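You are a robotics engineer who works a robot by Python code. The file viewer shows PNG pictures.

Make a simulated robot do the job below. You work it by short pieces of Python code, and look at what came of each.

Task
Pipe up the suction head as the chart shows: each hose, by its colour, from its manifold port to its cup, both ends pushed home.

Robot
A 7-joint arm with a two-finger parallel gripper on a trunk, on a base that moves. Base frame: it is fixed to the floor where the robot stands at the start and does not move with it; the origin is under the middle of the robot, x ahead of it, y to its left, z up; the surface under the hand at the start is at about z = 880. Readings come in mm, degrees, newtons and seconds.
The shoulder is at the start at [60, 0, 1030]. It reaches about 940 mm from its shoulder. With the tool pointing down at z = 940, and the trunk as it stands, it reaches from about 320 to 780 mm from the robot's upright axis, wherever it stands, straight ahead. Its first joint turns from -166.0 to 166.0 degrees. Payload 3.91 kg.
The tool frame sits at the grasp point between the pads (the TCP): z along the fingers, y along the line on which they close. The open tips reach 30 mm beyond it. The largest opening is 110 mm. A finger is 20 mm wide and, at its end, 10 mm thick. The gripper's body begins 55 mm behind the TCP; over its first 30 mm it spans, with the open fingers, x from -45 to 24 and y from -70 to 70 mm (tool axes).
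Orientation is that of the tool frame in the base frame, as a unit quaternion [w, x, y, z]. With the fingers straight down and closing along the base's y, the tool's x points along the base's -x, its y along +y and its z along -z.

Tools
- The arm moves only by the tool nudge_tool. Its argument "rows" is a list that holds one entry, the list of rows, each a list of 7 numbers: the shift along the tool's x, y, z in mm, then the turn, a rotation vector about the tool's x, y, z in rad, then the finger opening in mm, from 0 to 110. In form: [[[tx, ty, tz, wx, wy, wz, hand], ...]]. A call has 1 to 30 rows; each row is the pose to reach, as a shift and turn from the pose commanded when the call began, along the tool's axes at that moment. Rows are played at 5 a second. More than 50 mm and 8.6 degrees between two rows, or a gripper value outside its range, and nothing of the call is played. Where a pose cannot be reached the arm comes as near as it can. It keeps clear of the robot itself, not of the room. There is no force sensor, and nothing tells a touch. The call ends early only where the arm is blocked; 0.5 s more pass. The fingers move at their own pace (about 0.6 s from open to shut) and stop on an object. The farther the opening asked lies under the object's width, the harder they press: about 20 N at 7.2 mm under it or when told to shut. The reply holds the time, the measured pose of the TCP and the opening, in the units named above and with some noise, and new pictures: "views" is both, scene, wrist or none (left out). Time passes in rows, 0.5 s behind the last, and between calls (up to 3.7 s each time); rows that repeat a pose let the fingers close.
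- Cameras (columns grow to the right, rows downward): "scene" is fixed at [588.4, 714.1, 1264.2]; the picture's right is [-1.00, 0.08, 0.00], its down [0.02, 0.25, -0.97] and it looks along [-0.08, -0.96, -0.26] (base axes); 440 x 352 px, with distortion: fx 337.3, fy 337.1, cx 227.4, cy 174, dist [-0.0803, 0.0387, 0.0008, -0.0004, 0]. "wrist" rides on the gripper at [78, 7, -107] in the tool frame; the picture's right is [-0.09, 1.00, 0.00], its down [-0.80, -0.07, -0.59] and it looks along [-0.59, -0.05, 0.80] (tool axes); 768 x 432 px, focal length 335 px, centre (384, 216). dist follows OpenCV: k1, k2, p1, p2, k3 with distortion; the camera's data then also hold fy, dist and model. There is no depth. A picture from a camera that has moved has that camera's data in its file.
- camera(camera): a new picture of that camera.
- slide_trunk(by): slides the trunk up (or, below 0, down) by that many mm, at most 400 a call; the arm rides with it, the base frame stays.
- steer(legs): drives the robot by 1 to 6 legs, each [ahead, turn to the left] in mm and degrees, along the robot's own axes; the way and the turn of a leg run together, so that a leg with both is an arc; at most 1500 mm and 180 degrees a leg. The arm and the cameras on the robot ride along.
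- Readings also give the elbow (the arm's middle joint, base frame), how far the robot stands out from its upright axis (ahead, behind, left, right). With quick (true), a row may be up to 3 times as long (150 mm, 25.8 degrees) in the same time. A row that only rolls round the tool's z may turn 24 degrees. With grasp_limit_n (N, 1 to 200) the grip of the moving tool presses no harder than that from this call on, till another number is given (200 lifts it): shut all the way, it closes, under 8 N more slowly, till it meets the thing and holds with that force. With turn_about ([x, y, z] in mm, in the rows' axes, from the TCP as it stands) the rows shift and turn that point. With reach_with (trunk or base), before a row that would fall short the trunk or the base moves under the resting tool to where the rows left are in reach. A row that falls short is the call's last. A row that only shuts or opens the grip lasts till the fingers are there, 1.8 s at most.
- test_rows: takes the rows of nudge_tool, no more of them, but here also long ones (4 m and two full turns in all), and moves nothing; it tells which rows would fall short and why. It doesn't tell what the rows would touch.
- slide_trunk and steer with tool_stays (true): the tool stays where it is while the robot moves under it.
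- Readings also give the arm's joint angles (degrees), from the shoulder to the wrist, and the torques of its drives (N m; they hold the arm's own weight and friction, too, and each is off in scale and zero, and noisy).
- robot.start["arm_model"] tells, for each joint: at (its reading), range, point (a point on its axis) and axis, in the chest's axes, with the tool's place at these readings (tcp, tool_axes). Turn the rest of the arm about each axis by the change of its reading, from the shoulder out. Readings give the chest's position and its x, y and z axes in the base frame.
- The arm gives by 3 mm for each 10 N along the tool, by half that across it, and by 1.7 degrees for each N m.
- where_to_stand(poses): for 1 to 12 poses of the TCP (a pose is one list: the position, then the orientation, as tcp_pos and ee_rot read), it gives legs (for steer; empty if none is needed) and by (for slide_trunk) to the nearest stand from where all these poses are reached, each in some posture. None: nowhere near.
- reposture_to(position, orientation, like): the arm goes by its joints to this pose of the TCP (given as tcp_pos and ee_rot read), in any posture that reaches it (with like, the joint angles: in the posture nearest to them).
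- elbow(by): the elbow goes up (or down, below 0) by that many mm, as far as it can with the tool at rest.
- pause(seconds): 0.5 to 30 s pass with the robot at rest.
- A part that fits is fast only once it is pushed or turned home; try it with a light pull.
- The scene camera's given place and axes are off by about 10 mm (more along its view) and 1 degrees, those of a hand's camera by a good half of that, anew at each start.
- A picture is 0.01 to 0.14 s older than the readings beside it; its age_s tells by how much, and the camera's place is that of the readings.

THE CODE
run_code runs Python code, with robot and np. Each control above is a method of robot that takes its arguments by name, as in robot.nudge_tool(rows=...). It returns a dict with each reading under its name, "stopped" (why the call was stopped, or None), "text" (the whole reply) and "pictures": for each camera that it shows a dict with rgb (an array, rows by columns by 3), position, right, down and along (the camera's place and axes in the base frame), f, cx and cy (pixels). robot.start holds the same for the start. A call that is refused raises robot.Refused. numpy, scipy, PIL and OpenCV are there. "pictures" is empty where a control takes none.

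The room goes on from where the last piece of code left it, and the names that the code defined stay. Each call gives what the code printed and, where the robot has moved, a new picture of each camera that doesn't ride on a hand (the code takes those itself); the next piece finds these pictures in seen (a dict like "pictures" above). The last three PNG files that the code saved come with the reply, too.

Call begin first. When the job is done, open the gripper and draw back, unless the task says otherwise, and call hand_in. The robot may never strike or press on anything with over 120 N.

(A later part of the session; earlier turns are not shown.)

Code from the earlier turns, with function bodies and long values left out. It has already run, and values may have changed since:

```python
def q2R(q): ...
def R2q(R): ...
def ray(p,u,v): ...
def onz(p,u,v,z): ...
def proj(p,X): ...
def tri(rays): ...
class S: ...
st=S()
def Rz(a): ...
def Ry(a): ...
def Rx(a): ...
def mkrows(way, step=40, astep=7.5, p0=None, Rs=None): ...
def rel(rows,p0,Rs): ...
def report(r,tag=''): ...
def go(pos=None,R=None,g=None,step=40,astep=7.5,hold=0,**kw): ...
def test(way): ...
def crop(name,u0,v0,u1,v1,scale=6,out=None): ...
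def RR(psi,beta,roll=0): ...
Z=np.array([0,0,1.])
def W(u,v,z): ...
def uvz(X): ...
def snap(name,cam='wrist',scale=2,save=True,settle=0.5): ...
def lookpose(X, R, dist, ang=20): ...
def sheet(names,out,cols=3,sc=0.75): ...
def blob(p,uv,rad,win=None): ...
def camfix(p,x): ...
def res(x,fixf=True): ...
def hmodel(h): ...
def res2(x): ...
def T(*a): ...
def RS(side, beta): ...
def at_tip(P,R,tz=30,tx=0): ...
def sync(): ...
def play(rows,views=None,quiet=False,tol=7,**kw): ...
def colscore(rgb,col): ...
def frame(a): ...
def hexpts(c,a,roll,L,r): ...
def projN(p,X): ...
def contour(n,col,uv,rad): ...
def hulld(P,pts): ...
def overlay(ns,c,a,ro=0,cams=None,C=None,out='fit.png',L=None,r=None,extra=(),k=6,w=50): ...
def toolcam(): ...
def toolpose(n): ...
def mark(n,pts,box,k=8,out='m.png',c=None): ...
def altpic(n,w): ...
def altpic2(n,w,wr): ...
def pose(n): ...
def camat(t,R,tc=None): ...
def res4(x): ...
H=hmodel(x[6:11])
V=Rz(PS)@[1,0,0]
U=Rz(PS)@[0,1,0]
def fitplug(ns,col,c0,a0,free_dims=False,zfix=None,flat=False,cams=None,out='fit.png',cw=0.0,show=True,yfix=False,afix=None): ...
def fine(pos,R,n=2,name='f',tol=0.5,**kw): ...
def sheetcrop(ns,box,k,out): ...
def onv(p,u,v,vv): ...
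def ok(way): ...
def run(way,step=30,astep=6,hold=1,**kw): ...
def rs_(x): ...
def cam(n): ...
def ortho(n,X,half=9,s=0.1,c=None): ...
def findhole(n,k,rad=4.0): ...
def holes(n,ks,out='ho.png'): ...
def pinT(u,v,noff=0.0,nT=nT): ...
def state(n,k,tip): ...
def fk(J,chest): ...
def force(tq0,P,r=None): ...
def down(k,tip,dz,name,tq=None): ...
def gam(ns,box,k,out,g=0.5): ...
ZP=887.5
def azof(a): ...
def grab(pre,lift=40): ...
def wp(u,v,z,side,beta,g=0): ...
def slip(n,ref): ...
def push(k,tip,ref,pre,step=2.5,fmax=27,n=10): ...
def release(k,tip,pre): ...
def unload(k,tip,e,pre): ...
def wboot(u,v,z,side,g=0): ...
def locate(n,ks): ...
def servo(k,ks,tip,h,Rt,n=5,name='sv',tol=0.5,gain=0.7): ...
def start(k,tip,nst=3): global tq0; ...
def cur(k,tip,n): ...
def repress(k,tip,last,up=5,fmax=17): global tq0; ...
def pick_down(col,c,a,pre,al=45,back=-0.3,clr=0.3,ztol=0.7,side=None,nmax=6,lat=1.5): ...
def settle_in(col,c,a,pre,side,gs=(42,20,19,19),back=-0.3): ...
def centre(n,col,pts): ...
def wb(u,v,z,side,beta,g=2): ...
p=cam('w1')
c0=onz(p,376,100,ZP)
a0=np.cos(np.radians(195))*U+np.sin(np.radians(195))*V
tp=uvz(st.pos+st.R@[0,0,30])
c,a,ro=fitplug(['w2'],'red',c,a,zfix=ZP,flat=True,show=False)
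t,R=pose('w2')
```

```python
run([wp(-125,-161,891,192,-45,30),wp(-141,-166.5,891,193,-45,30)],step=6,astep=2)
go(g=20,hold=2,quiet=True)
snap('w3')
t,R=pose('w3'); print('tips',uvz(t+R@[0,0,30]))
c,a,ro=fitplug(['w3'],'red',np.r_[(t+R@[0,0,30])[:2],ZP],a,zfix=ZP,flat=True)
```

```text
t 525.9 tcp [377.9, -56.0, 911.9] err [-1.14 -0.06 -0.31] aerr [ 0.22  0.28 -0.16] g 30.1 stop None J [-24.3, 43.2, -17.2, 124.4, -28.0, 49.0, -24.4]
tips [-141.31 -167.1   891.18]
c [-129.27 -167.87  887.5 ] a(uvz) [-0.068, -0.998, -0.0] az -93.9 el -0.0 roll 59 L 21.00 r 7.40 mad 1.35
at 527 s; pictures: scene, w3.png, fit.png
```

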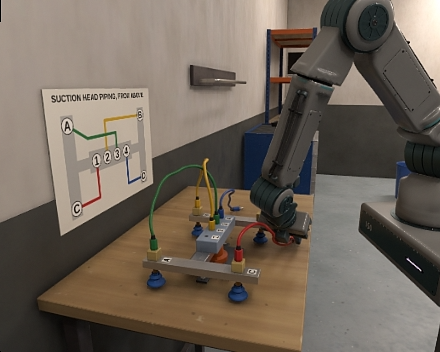

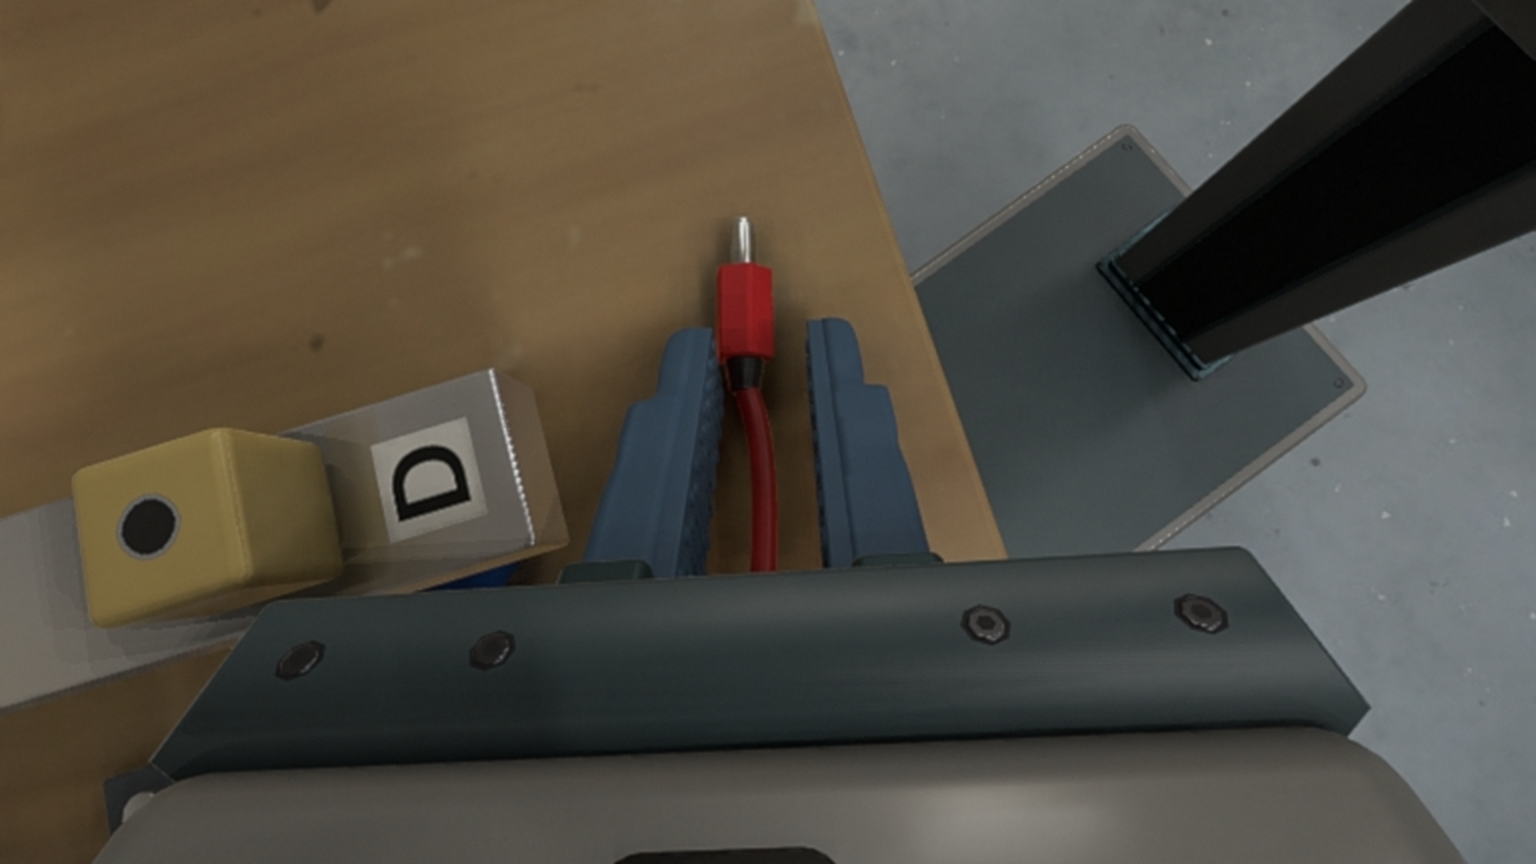

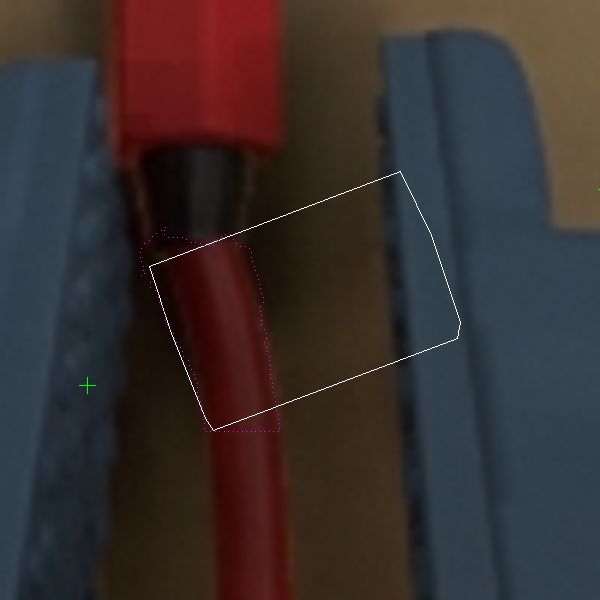

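```python
c0=onz(cam('w3'),372,155,ZP)
c,a,ro=fitplug(['w3'],'red',c0,a0,zfix=ZP,flat=True)
def inch(col,c,a,side,name,g=None,lat=0.6,gain=0.9,back=-0.3,dzmax=10):
    ztip=880+0.3+7.07; ax=np.cos(np.radians(side))*U+np.sin(np.radians(side))*V; b=np.cross(Z,ax)
    t,R=pose(st.ln); e=np.r_[c[:2]-ax[:2]*back,ztip]-(t+R@[0,0,30])
    d=ax*(e@ax)*gain+Z*max(e[2]*gain,-dzmax)+b*(e@b)*lat
    go(st.pos+d,g=g if g else st.g,step=4,quiet=True); st.ln=name; snap(name)
    c,a,ro=fitplug([name],col,c,a,zfix=ZP,flat=True)
    t,R=pose(name); e=np.r_[c[:2]-ax[:2]*back,ztip]-(t+R@[0,0,30])
    print('  need a %.2f lat %.2f z %.2f'%(e@ax,e@b,e[2]),'tips',uvz(t+R@[0,0,30]))
    return c,a
st.ln='w3'
c,a=inch('red',c,a,193,'w4',g=23,gain=0.9)
```

```text
c [-154.13 -165.9   887.5 ] a(uvz) [-0.968, -0.25, -0.0] az -165.5 el -0.0 roll 13 L 21.00 r 7.40 mad 0.17
c [-153.61 -165.47  887.5 ] a(uvz) [-0.964, -0.268, -0.0] az -164.5 el -0.0 roll 13 L 21.00 r 7.40 mad 0.08
  need a 1.07 lat 0.47 z 0.88 tips [-152.75 -165.76  886.49]
at 529 s; pictures: scene, w4.png, fit.png
```

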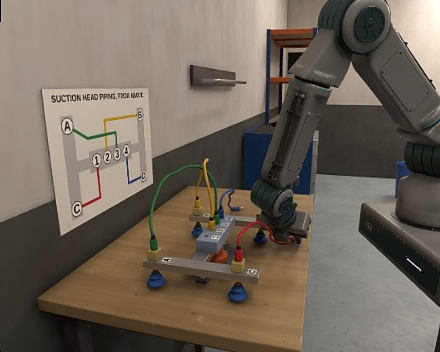

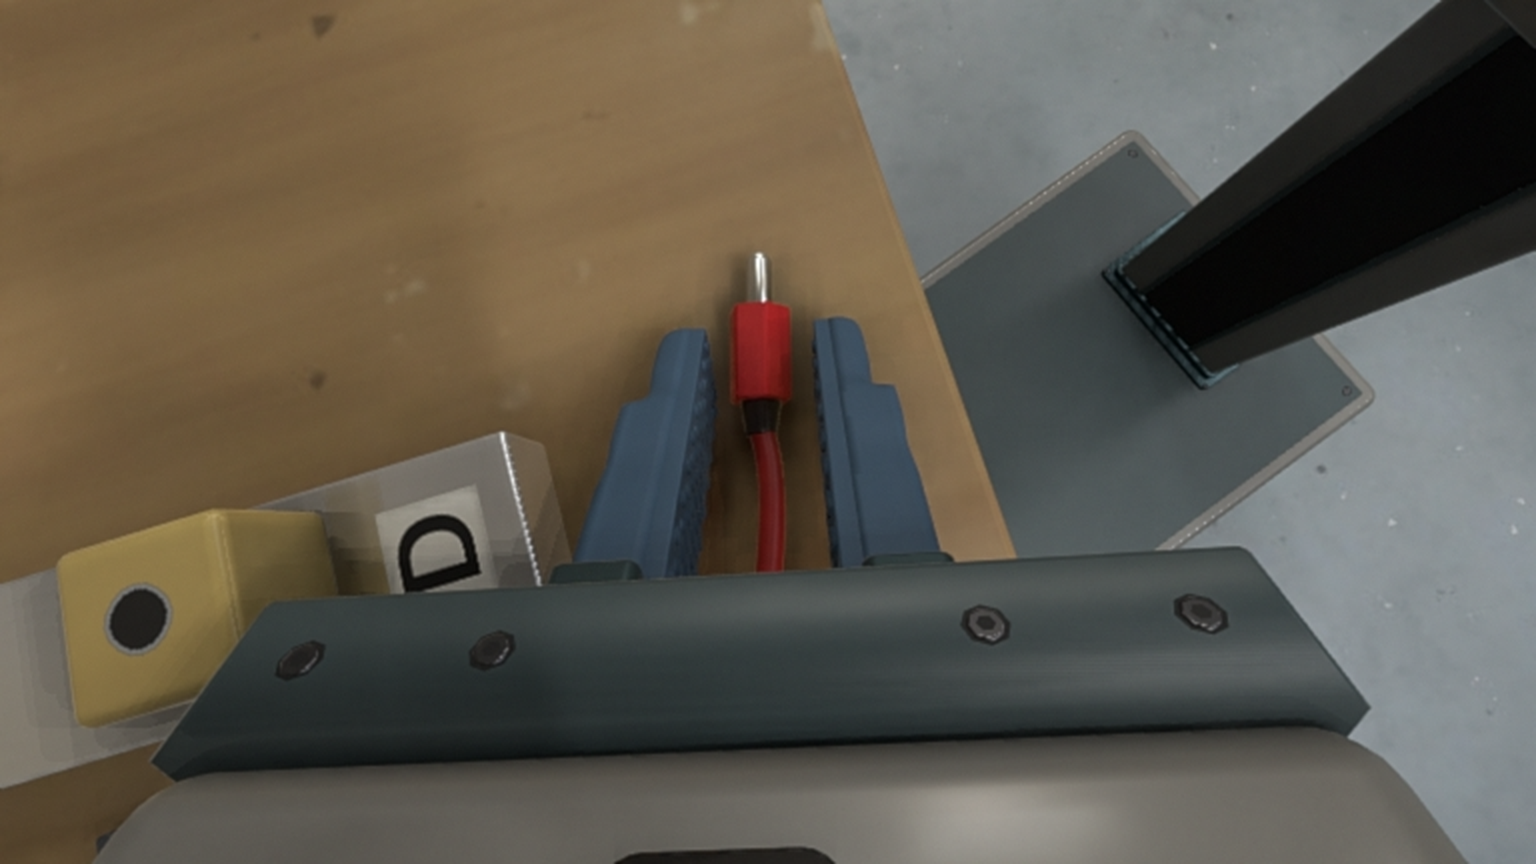

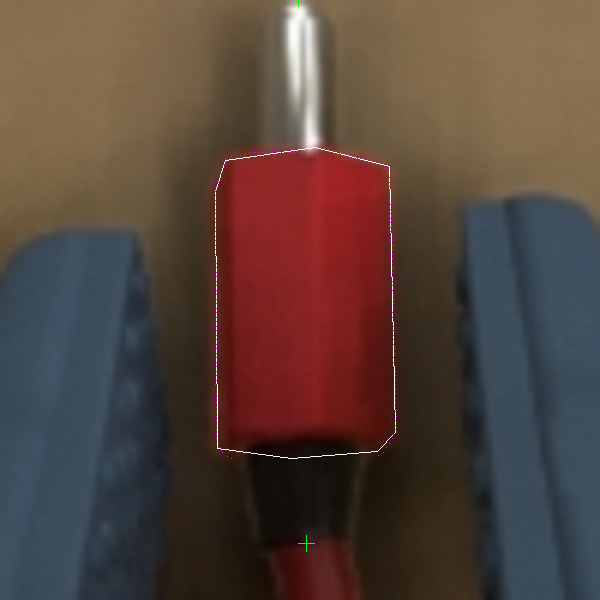

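```python
go(st.pos+st.R@[0,0,0]+a*0.8+Z*0.3,quiet=True)
grab('rg',lift=25)
gam(['w4','rga','rgb'],(335,110,435,250),6,'k1.png',0.8)
snap('s0',cam='scene')
```

```text
t 531.1 tcp [373.7, -68.5, 908.2] err [-0.96 -1.06 -0.89] aerr [ 0.17  0.25 -0.02] g 13.8 stop None J [-23.4, 43.7, -18.0, 125.4, -29.1, 47.1, -24.5]
noff -0.7279905174735859
 t 532.4 tcp [372.8, -66.5, 933.4] err [-1.86  0.94 -0.69] aerr [ 0.15  0.19 -0.17] g 13.8 stop None J [-23.7, 39.7, -18.3, 126.2, -29.2, 49.9, -25.8]
at 533 s; pictures: scene, k1.png, s0.png
```

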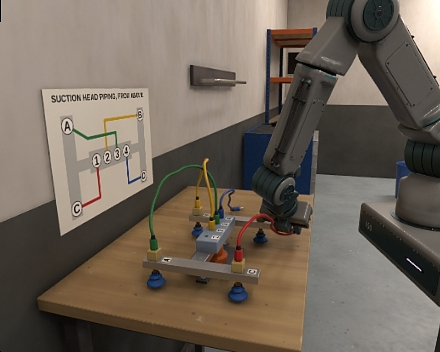

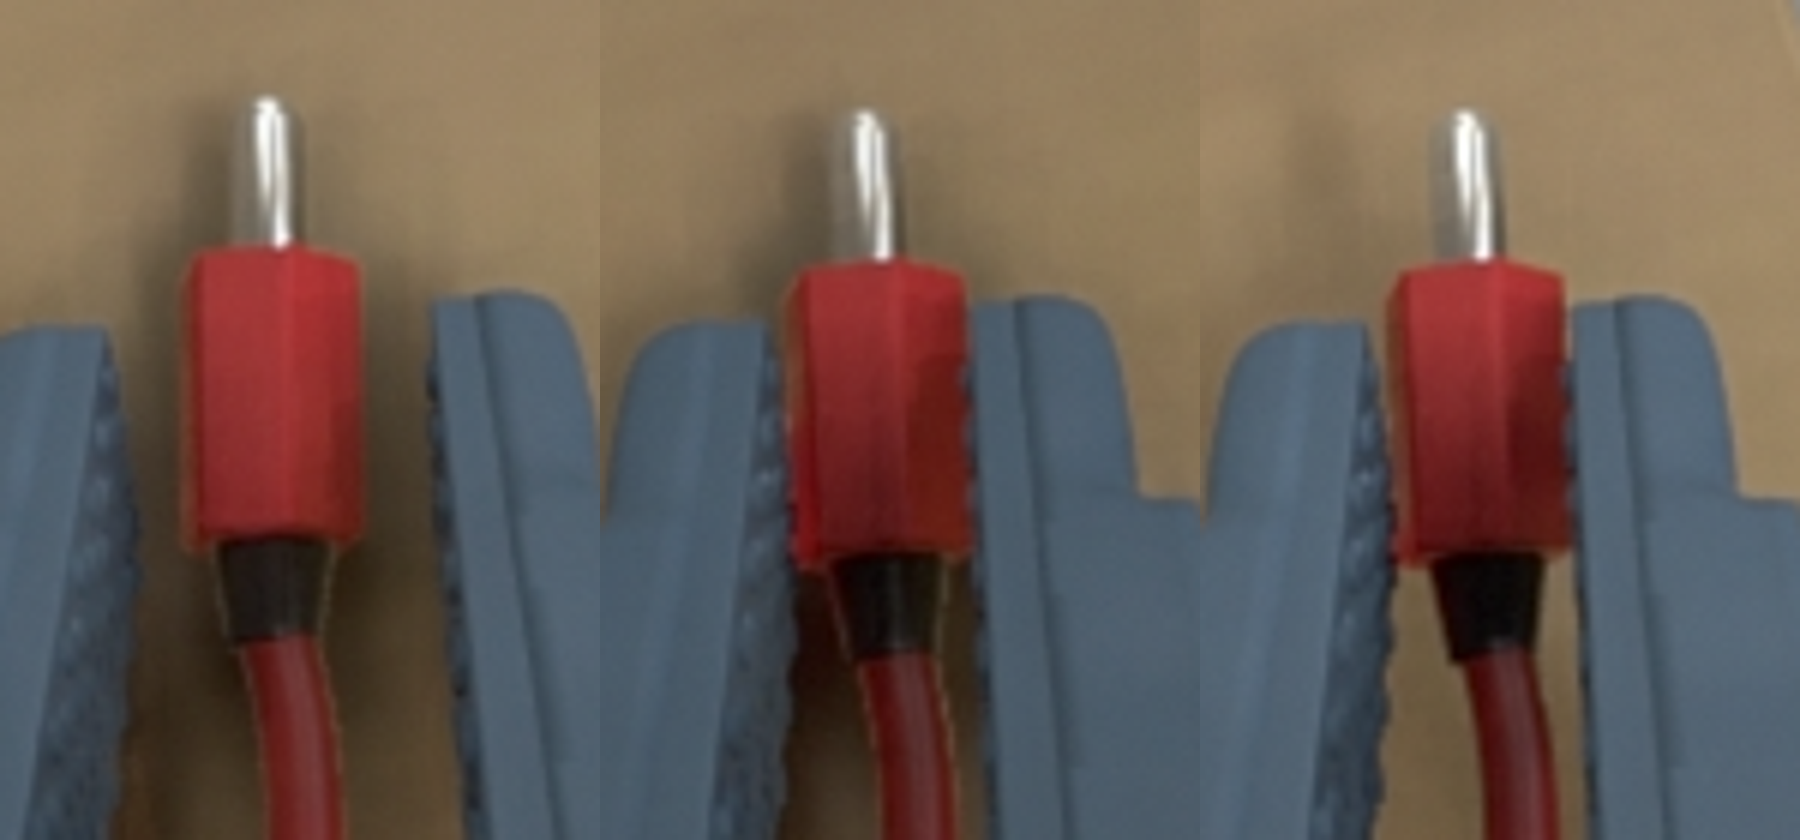

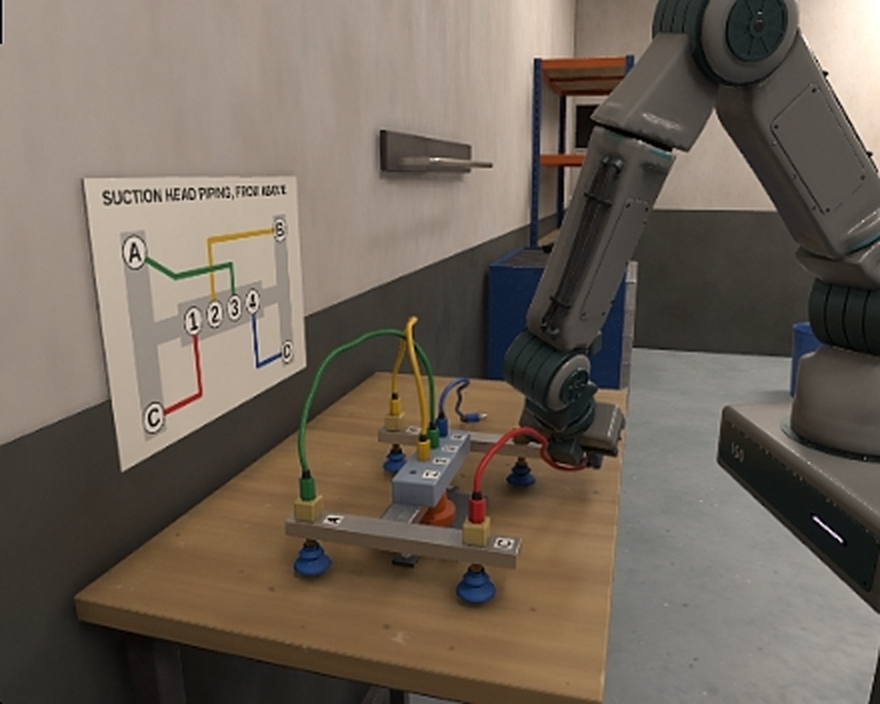

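```python
tip=pinT(379.2,128,-0.6); print(tip)
run([wp(-135,-166,960,195,-35),wp(-100,-155,1030,205,-5),wp(-50,-125,1070,230,25)],step=15,astep=4)
snap('w0'); snap('s0',cam='scene'); print(st.last['elbow'] if 'elbow' in st.last else [k for k in st.last])
```

```text
[18.13  0.52 47.28]
 t 537.8 tcp [424.3, -7.2, 1095.6] err [-0.6  -1.19 -1.59] aerr [ 0.11 -0.11 -0.  ] g 13.8 stop None J [-6.6, -3.0, -13.9, 139.6, 28.6, 23.6, -52.7]
[76.5, -7.0, 1510.6]
at 538 s; pictures: scene, w0.png, s0.png
```

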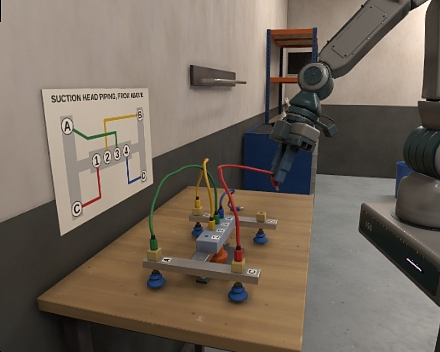

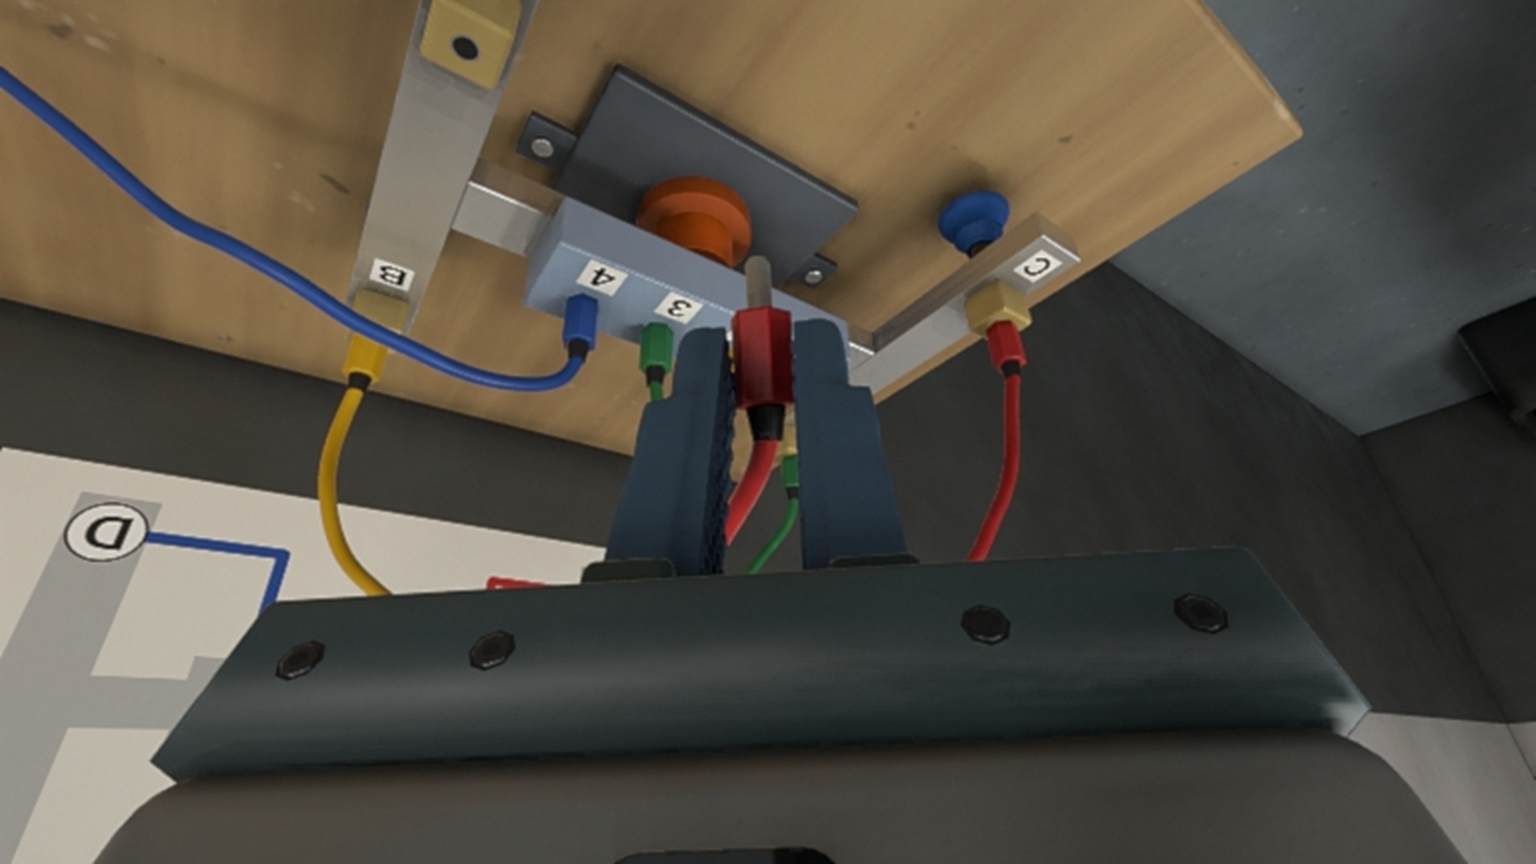

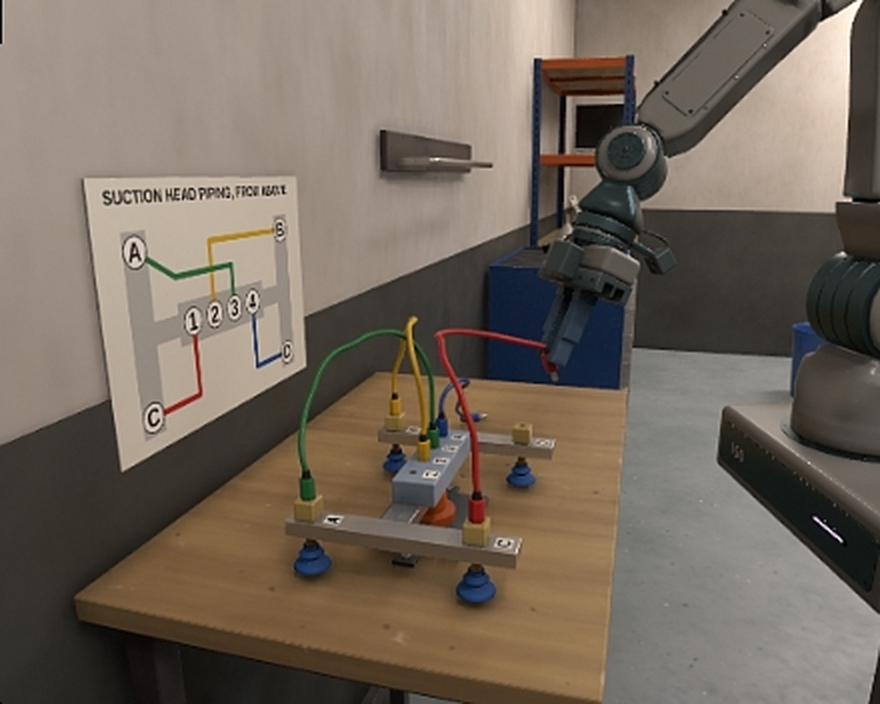

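```python
run([wp(-10,-105,1120,240,35),wp(45,-70,1150,255,45)],step=15,astep=4)
snap('w0'); snap('s0',cam='scene')
```

```text
t 540.9 tcp [500.4, 71.4, 1170.8] err [ 1.77 -0.41 -0.41] aerr [-0.08  0.08  0.09] g 13.8 stop None J [47.7, -7.7, 59.4, 133.3, -39.8, 9.6, 55.0]
at 543 s; pictures: scene, w0.png, s0.png
```

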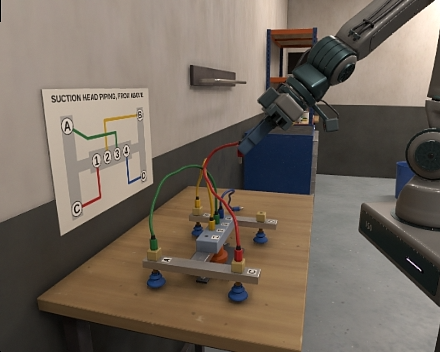

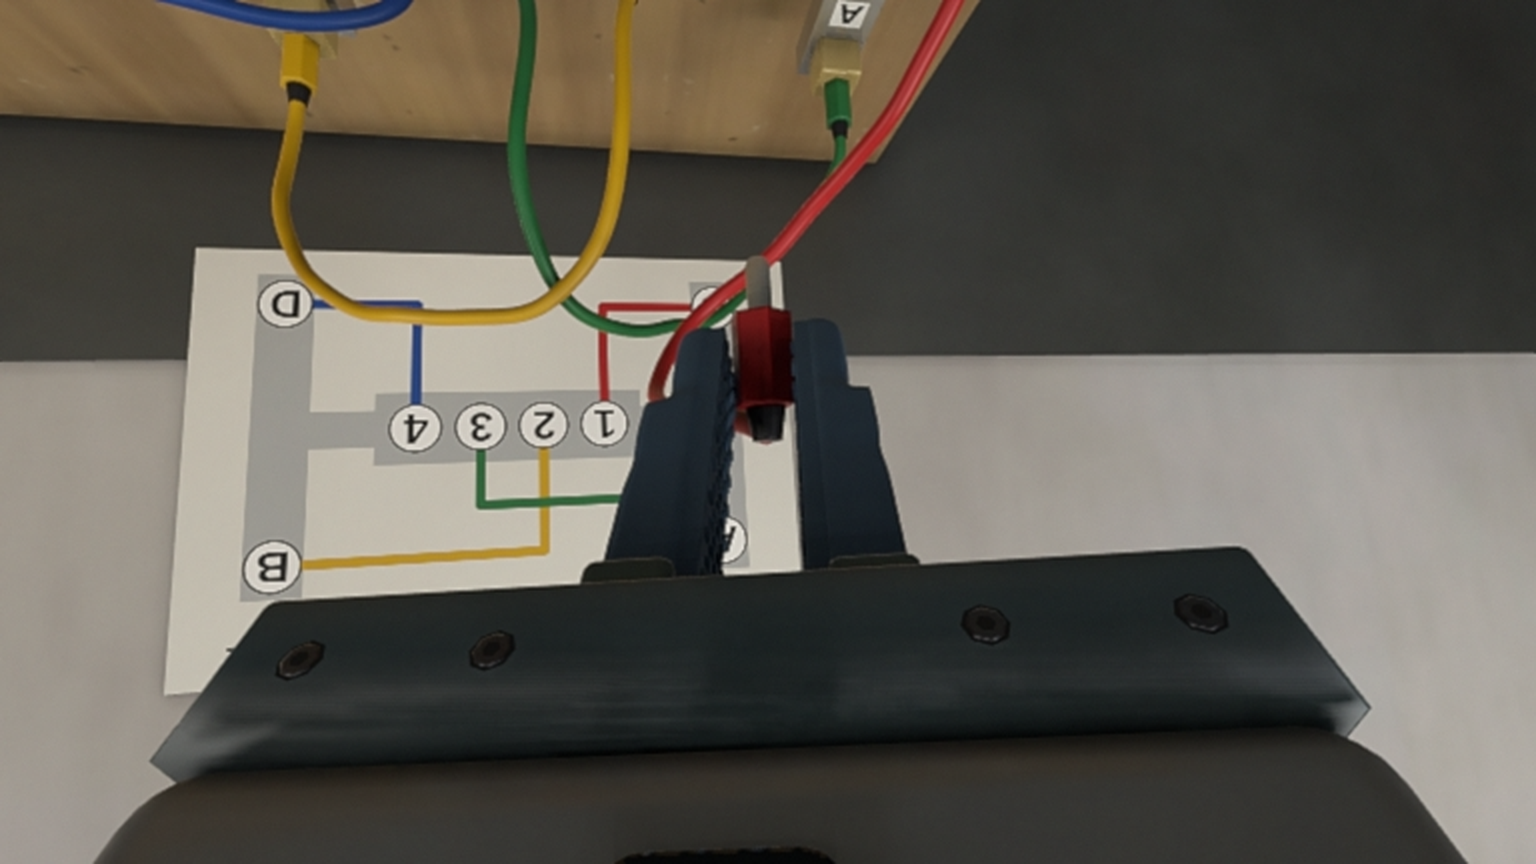

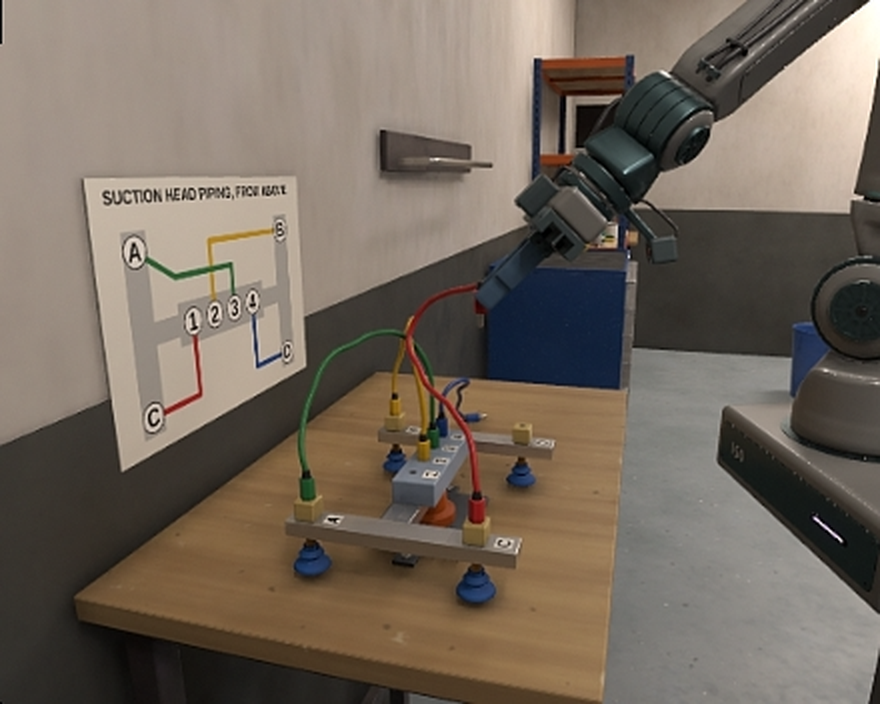

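```python
run([wp(70,-45,1110,260,45),wp(62,-12,1050,262,45)],step=10,astep=4)
snap('w0'); snap('s0',cam='scene'); print(uvz(np.array(st.last['elbow'])))
```

```text
t 545.7 tcp [557.6, 70.4, 1067.9] err [-1.74 -1.08 -3.31] aerr [-0.15  0.13  0.09] g 13.8 stop None J [111.0, -31.1, 115.9, 129.8, -46.2, -9.6, 78.4]
[  35.92 -441.45 1445.6 ]
at 546 s; pictures: scene, w0.png, s0.png
```

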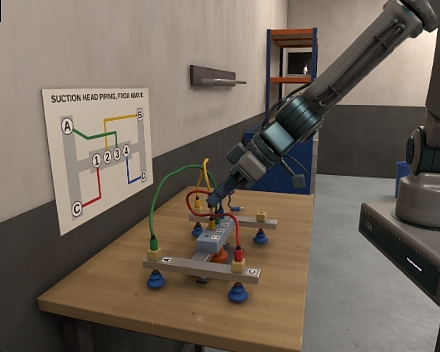

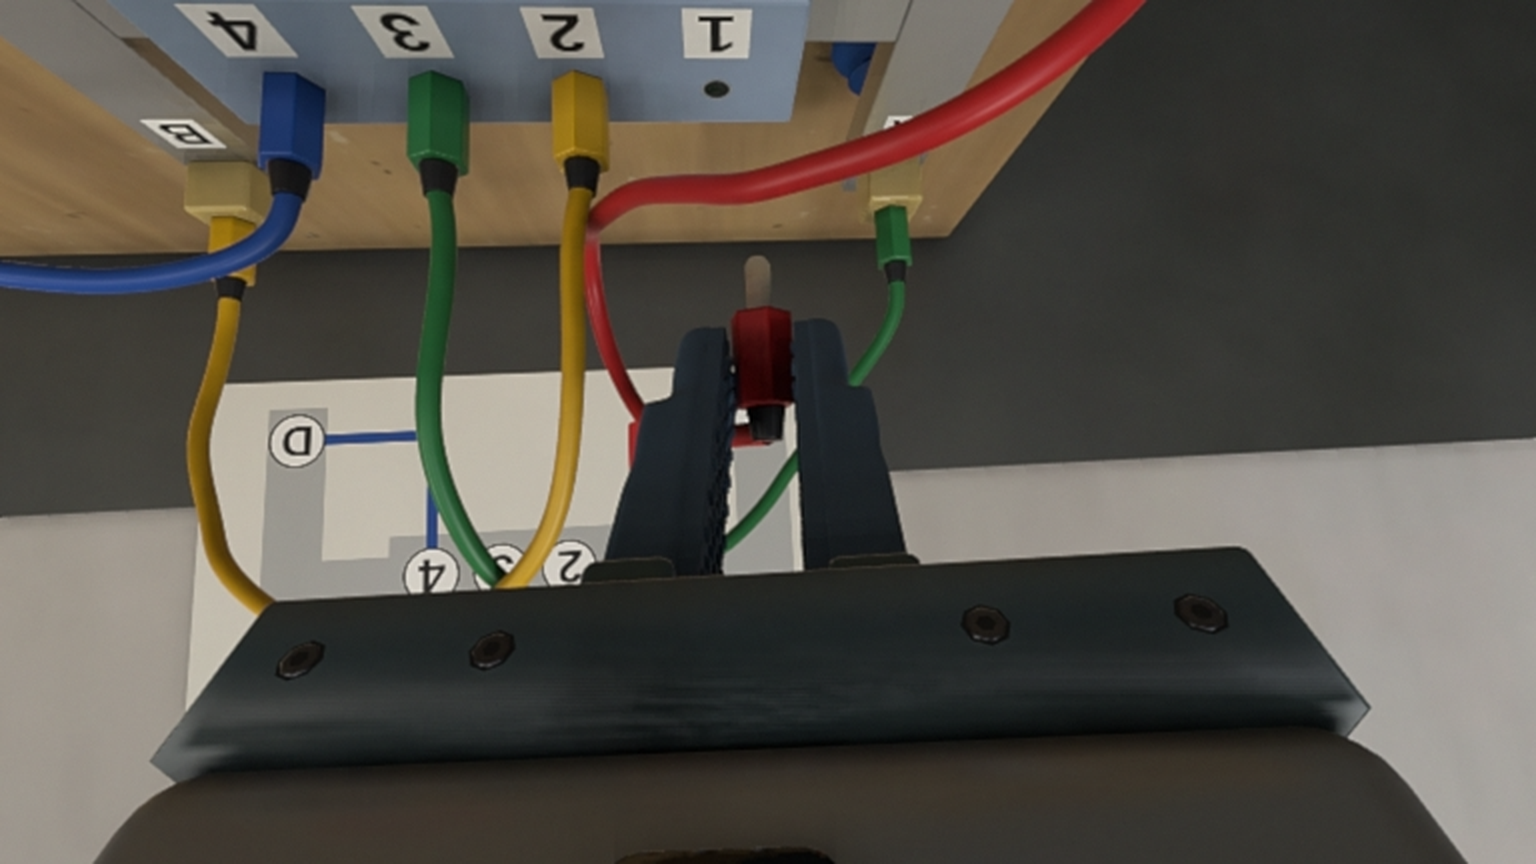

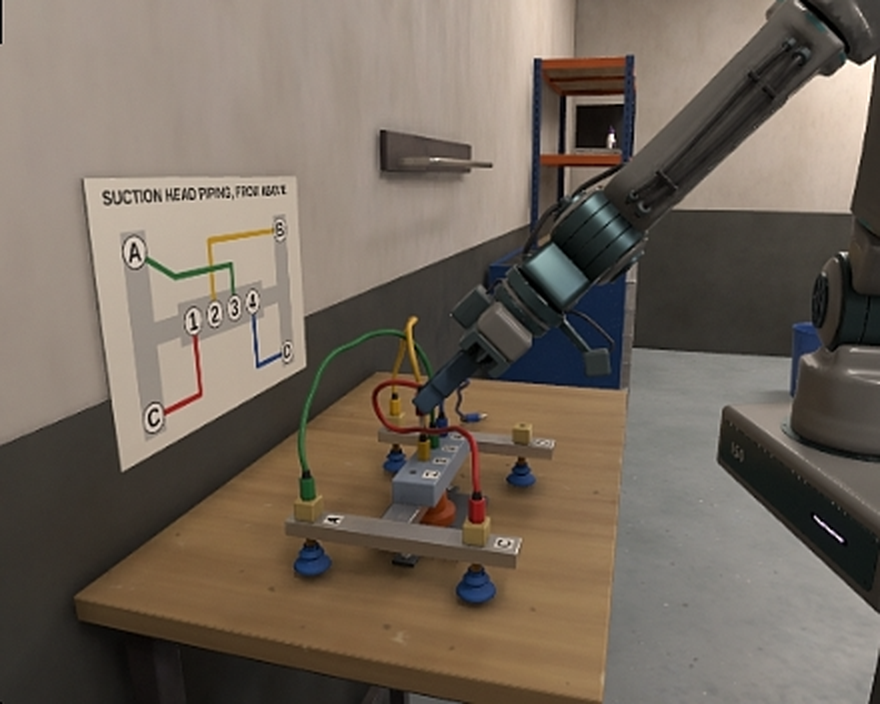

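```python
way=[wp(30,-60,1060,258,40),wp(-40,-100,1030,245,25),wp(-75,-125,990,235,15)]
run(way,step=12,astep=4)
snap('w0'); snap('s0',cam='scene'); print(uvz(np.array(st.last['elbow'])))
```

```text
t 551.0 tcp [421.4, -28.5, 1018.0] err [ 0.3  -1.26 -0.98] aerr [ 0.21  0.29 -0.22] g 13.8 stop None J [121.1, -31.6, 101.6, 139.2, -111.8, -41.8, 93.7]
[  20.13 -400.53 1451.7 ]
at 552 s; pictures: scene, w0.png, s0.png
```

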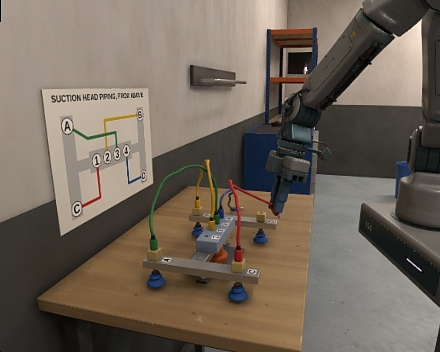

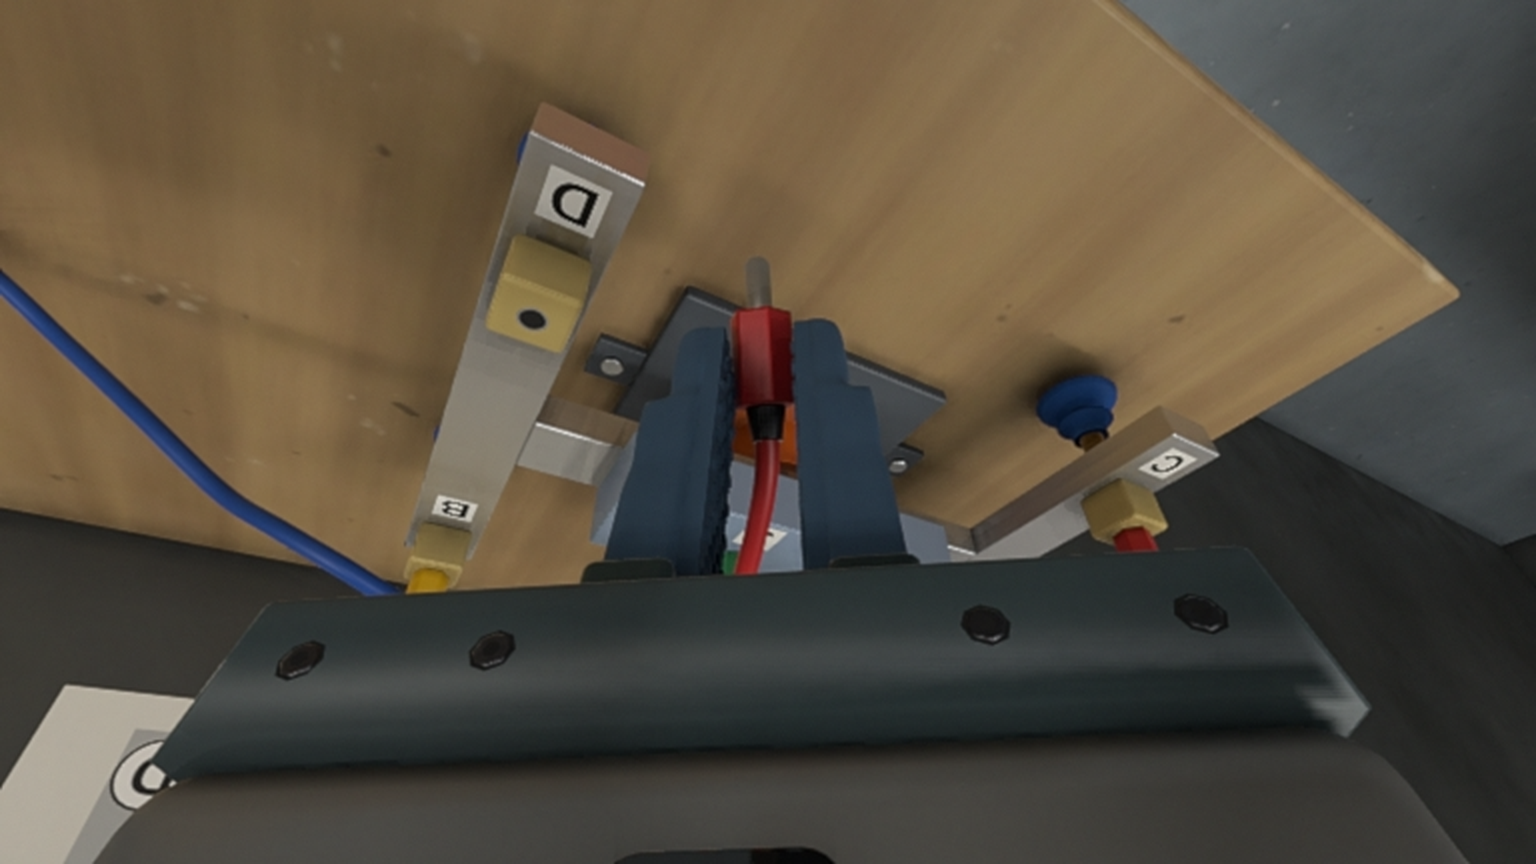

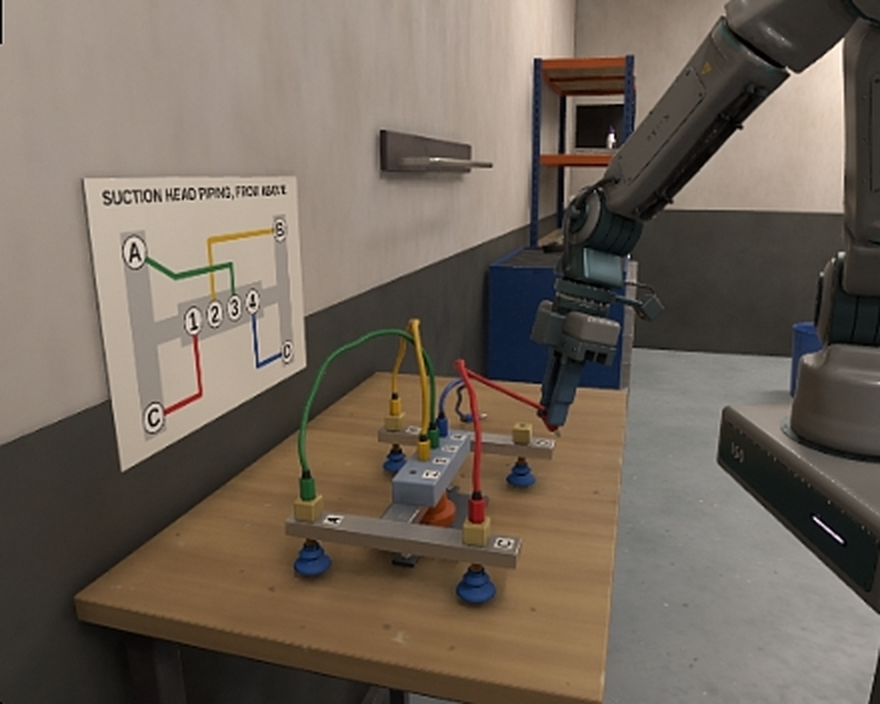

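```python
way=[wp(-25,-110,985,240,30),wp(25,-80,990,248,45)]
run(way,step=12,astep=4)
snap('w0'); snap('s0',cam='scene'); print(uvz(np.array(st.last['elbow'])))
```

```text
t 553.9 tcp [482.5, 51.4, 1010.3] err [-0.11 -2.19 -0.91] aerr [-0.06  0.08 -0.08] g 13.8 stop None J [109.7, -40.8, 109.1, 146.8, -39.7, -40.7, 62.3]
[  87.05 -442.32 1411.4 ]
at 556 s; pictures: scene, w0.png, s0.png
```

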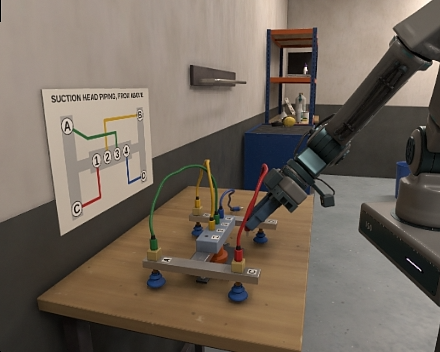

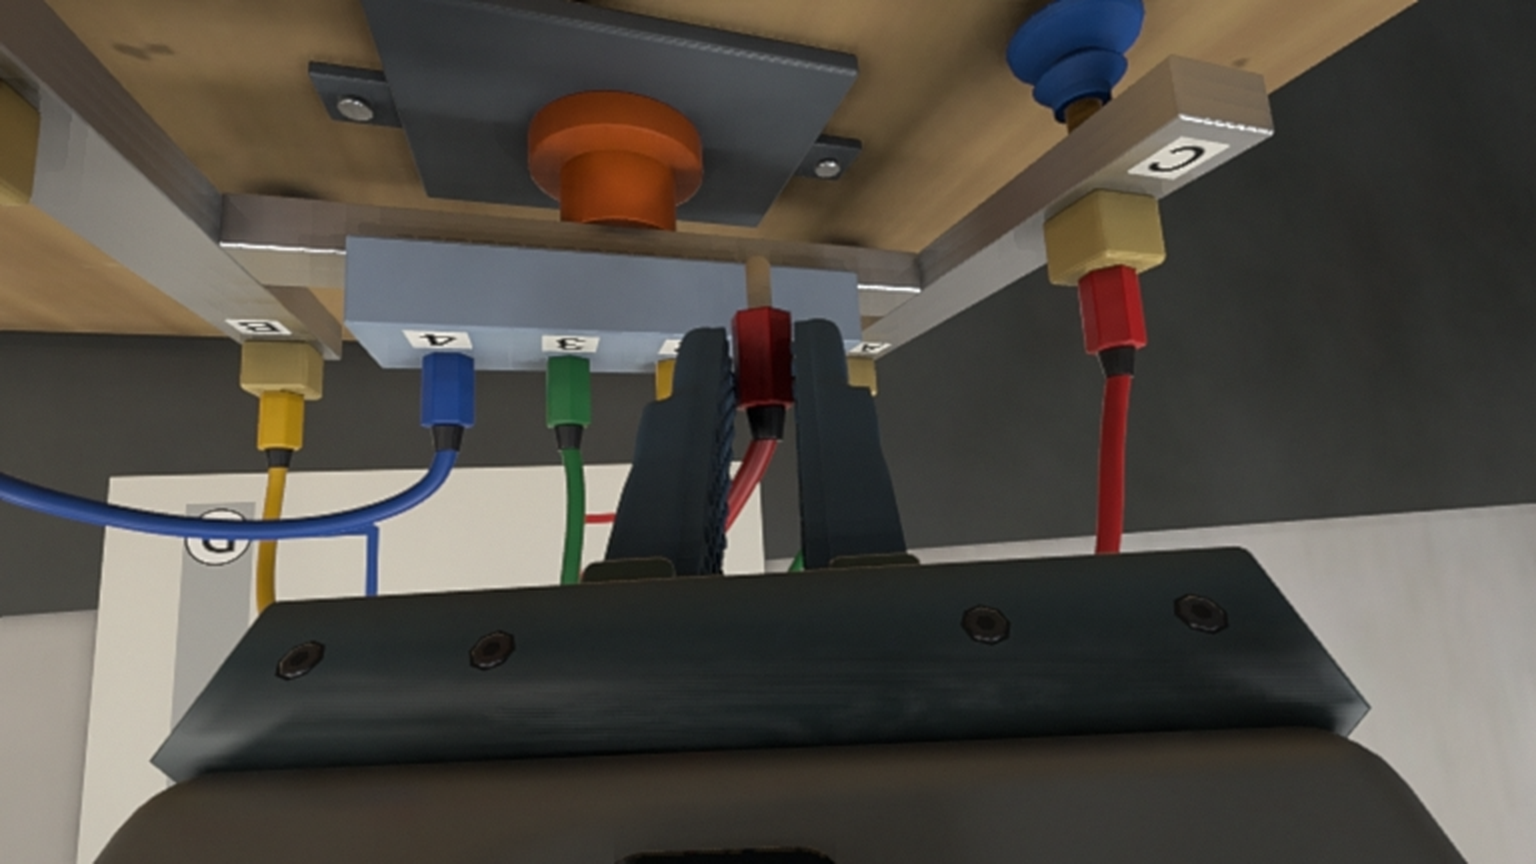

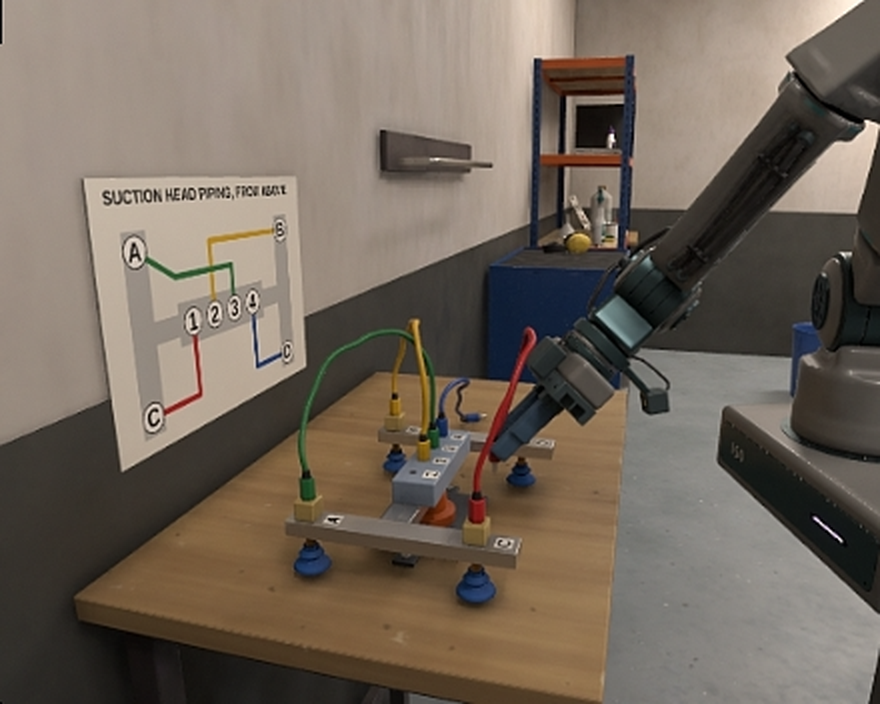

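```python
way=[wp(45,-58,1008,254,45),wp(54,-6,1016,260,45)]
run(way,step=10,astep=4)
snap('w0'); snap('s0',cam='scene'); print(H.keys())
D_=holes('w0',[k for k in H if '1' in str(k)])
```

```text
t 558.7 tcp [562.1, 59.1, 1035.3] err [-0.17 -2.12 -1.91] aerr [0.16 0.4  0.08] g 13.8 stop None J [115.0, -37.2, 117.0, 131.1, -42.7, -18.3, 75.6]
dict_keys(['p1', 'p2', 'p3', 'p4', 'A', 'B', 'C', 'D'])
p1 score 67 3.3 (np.float64(0.3), np.float64(-0.0)) [377.29  94.57]
at 559 s; pictures: scene, w0.png, s0.png, ho.png
```

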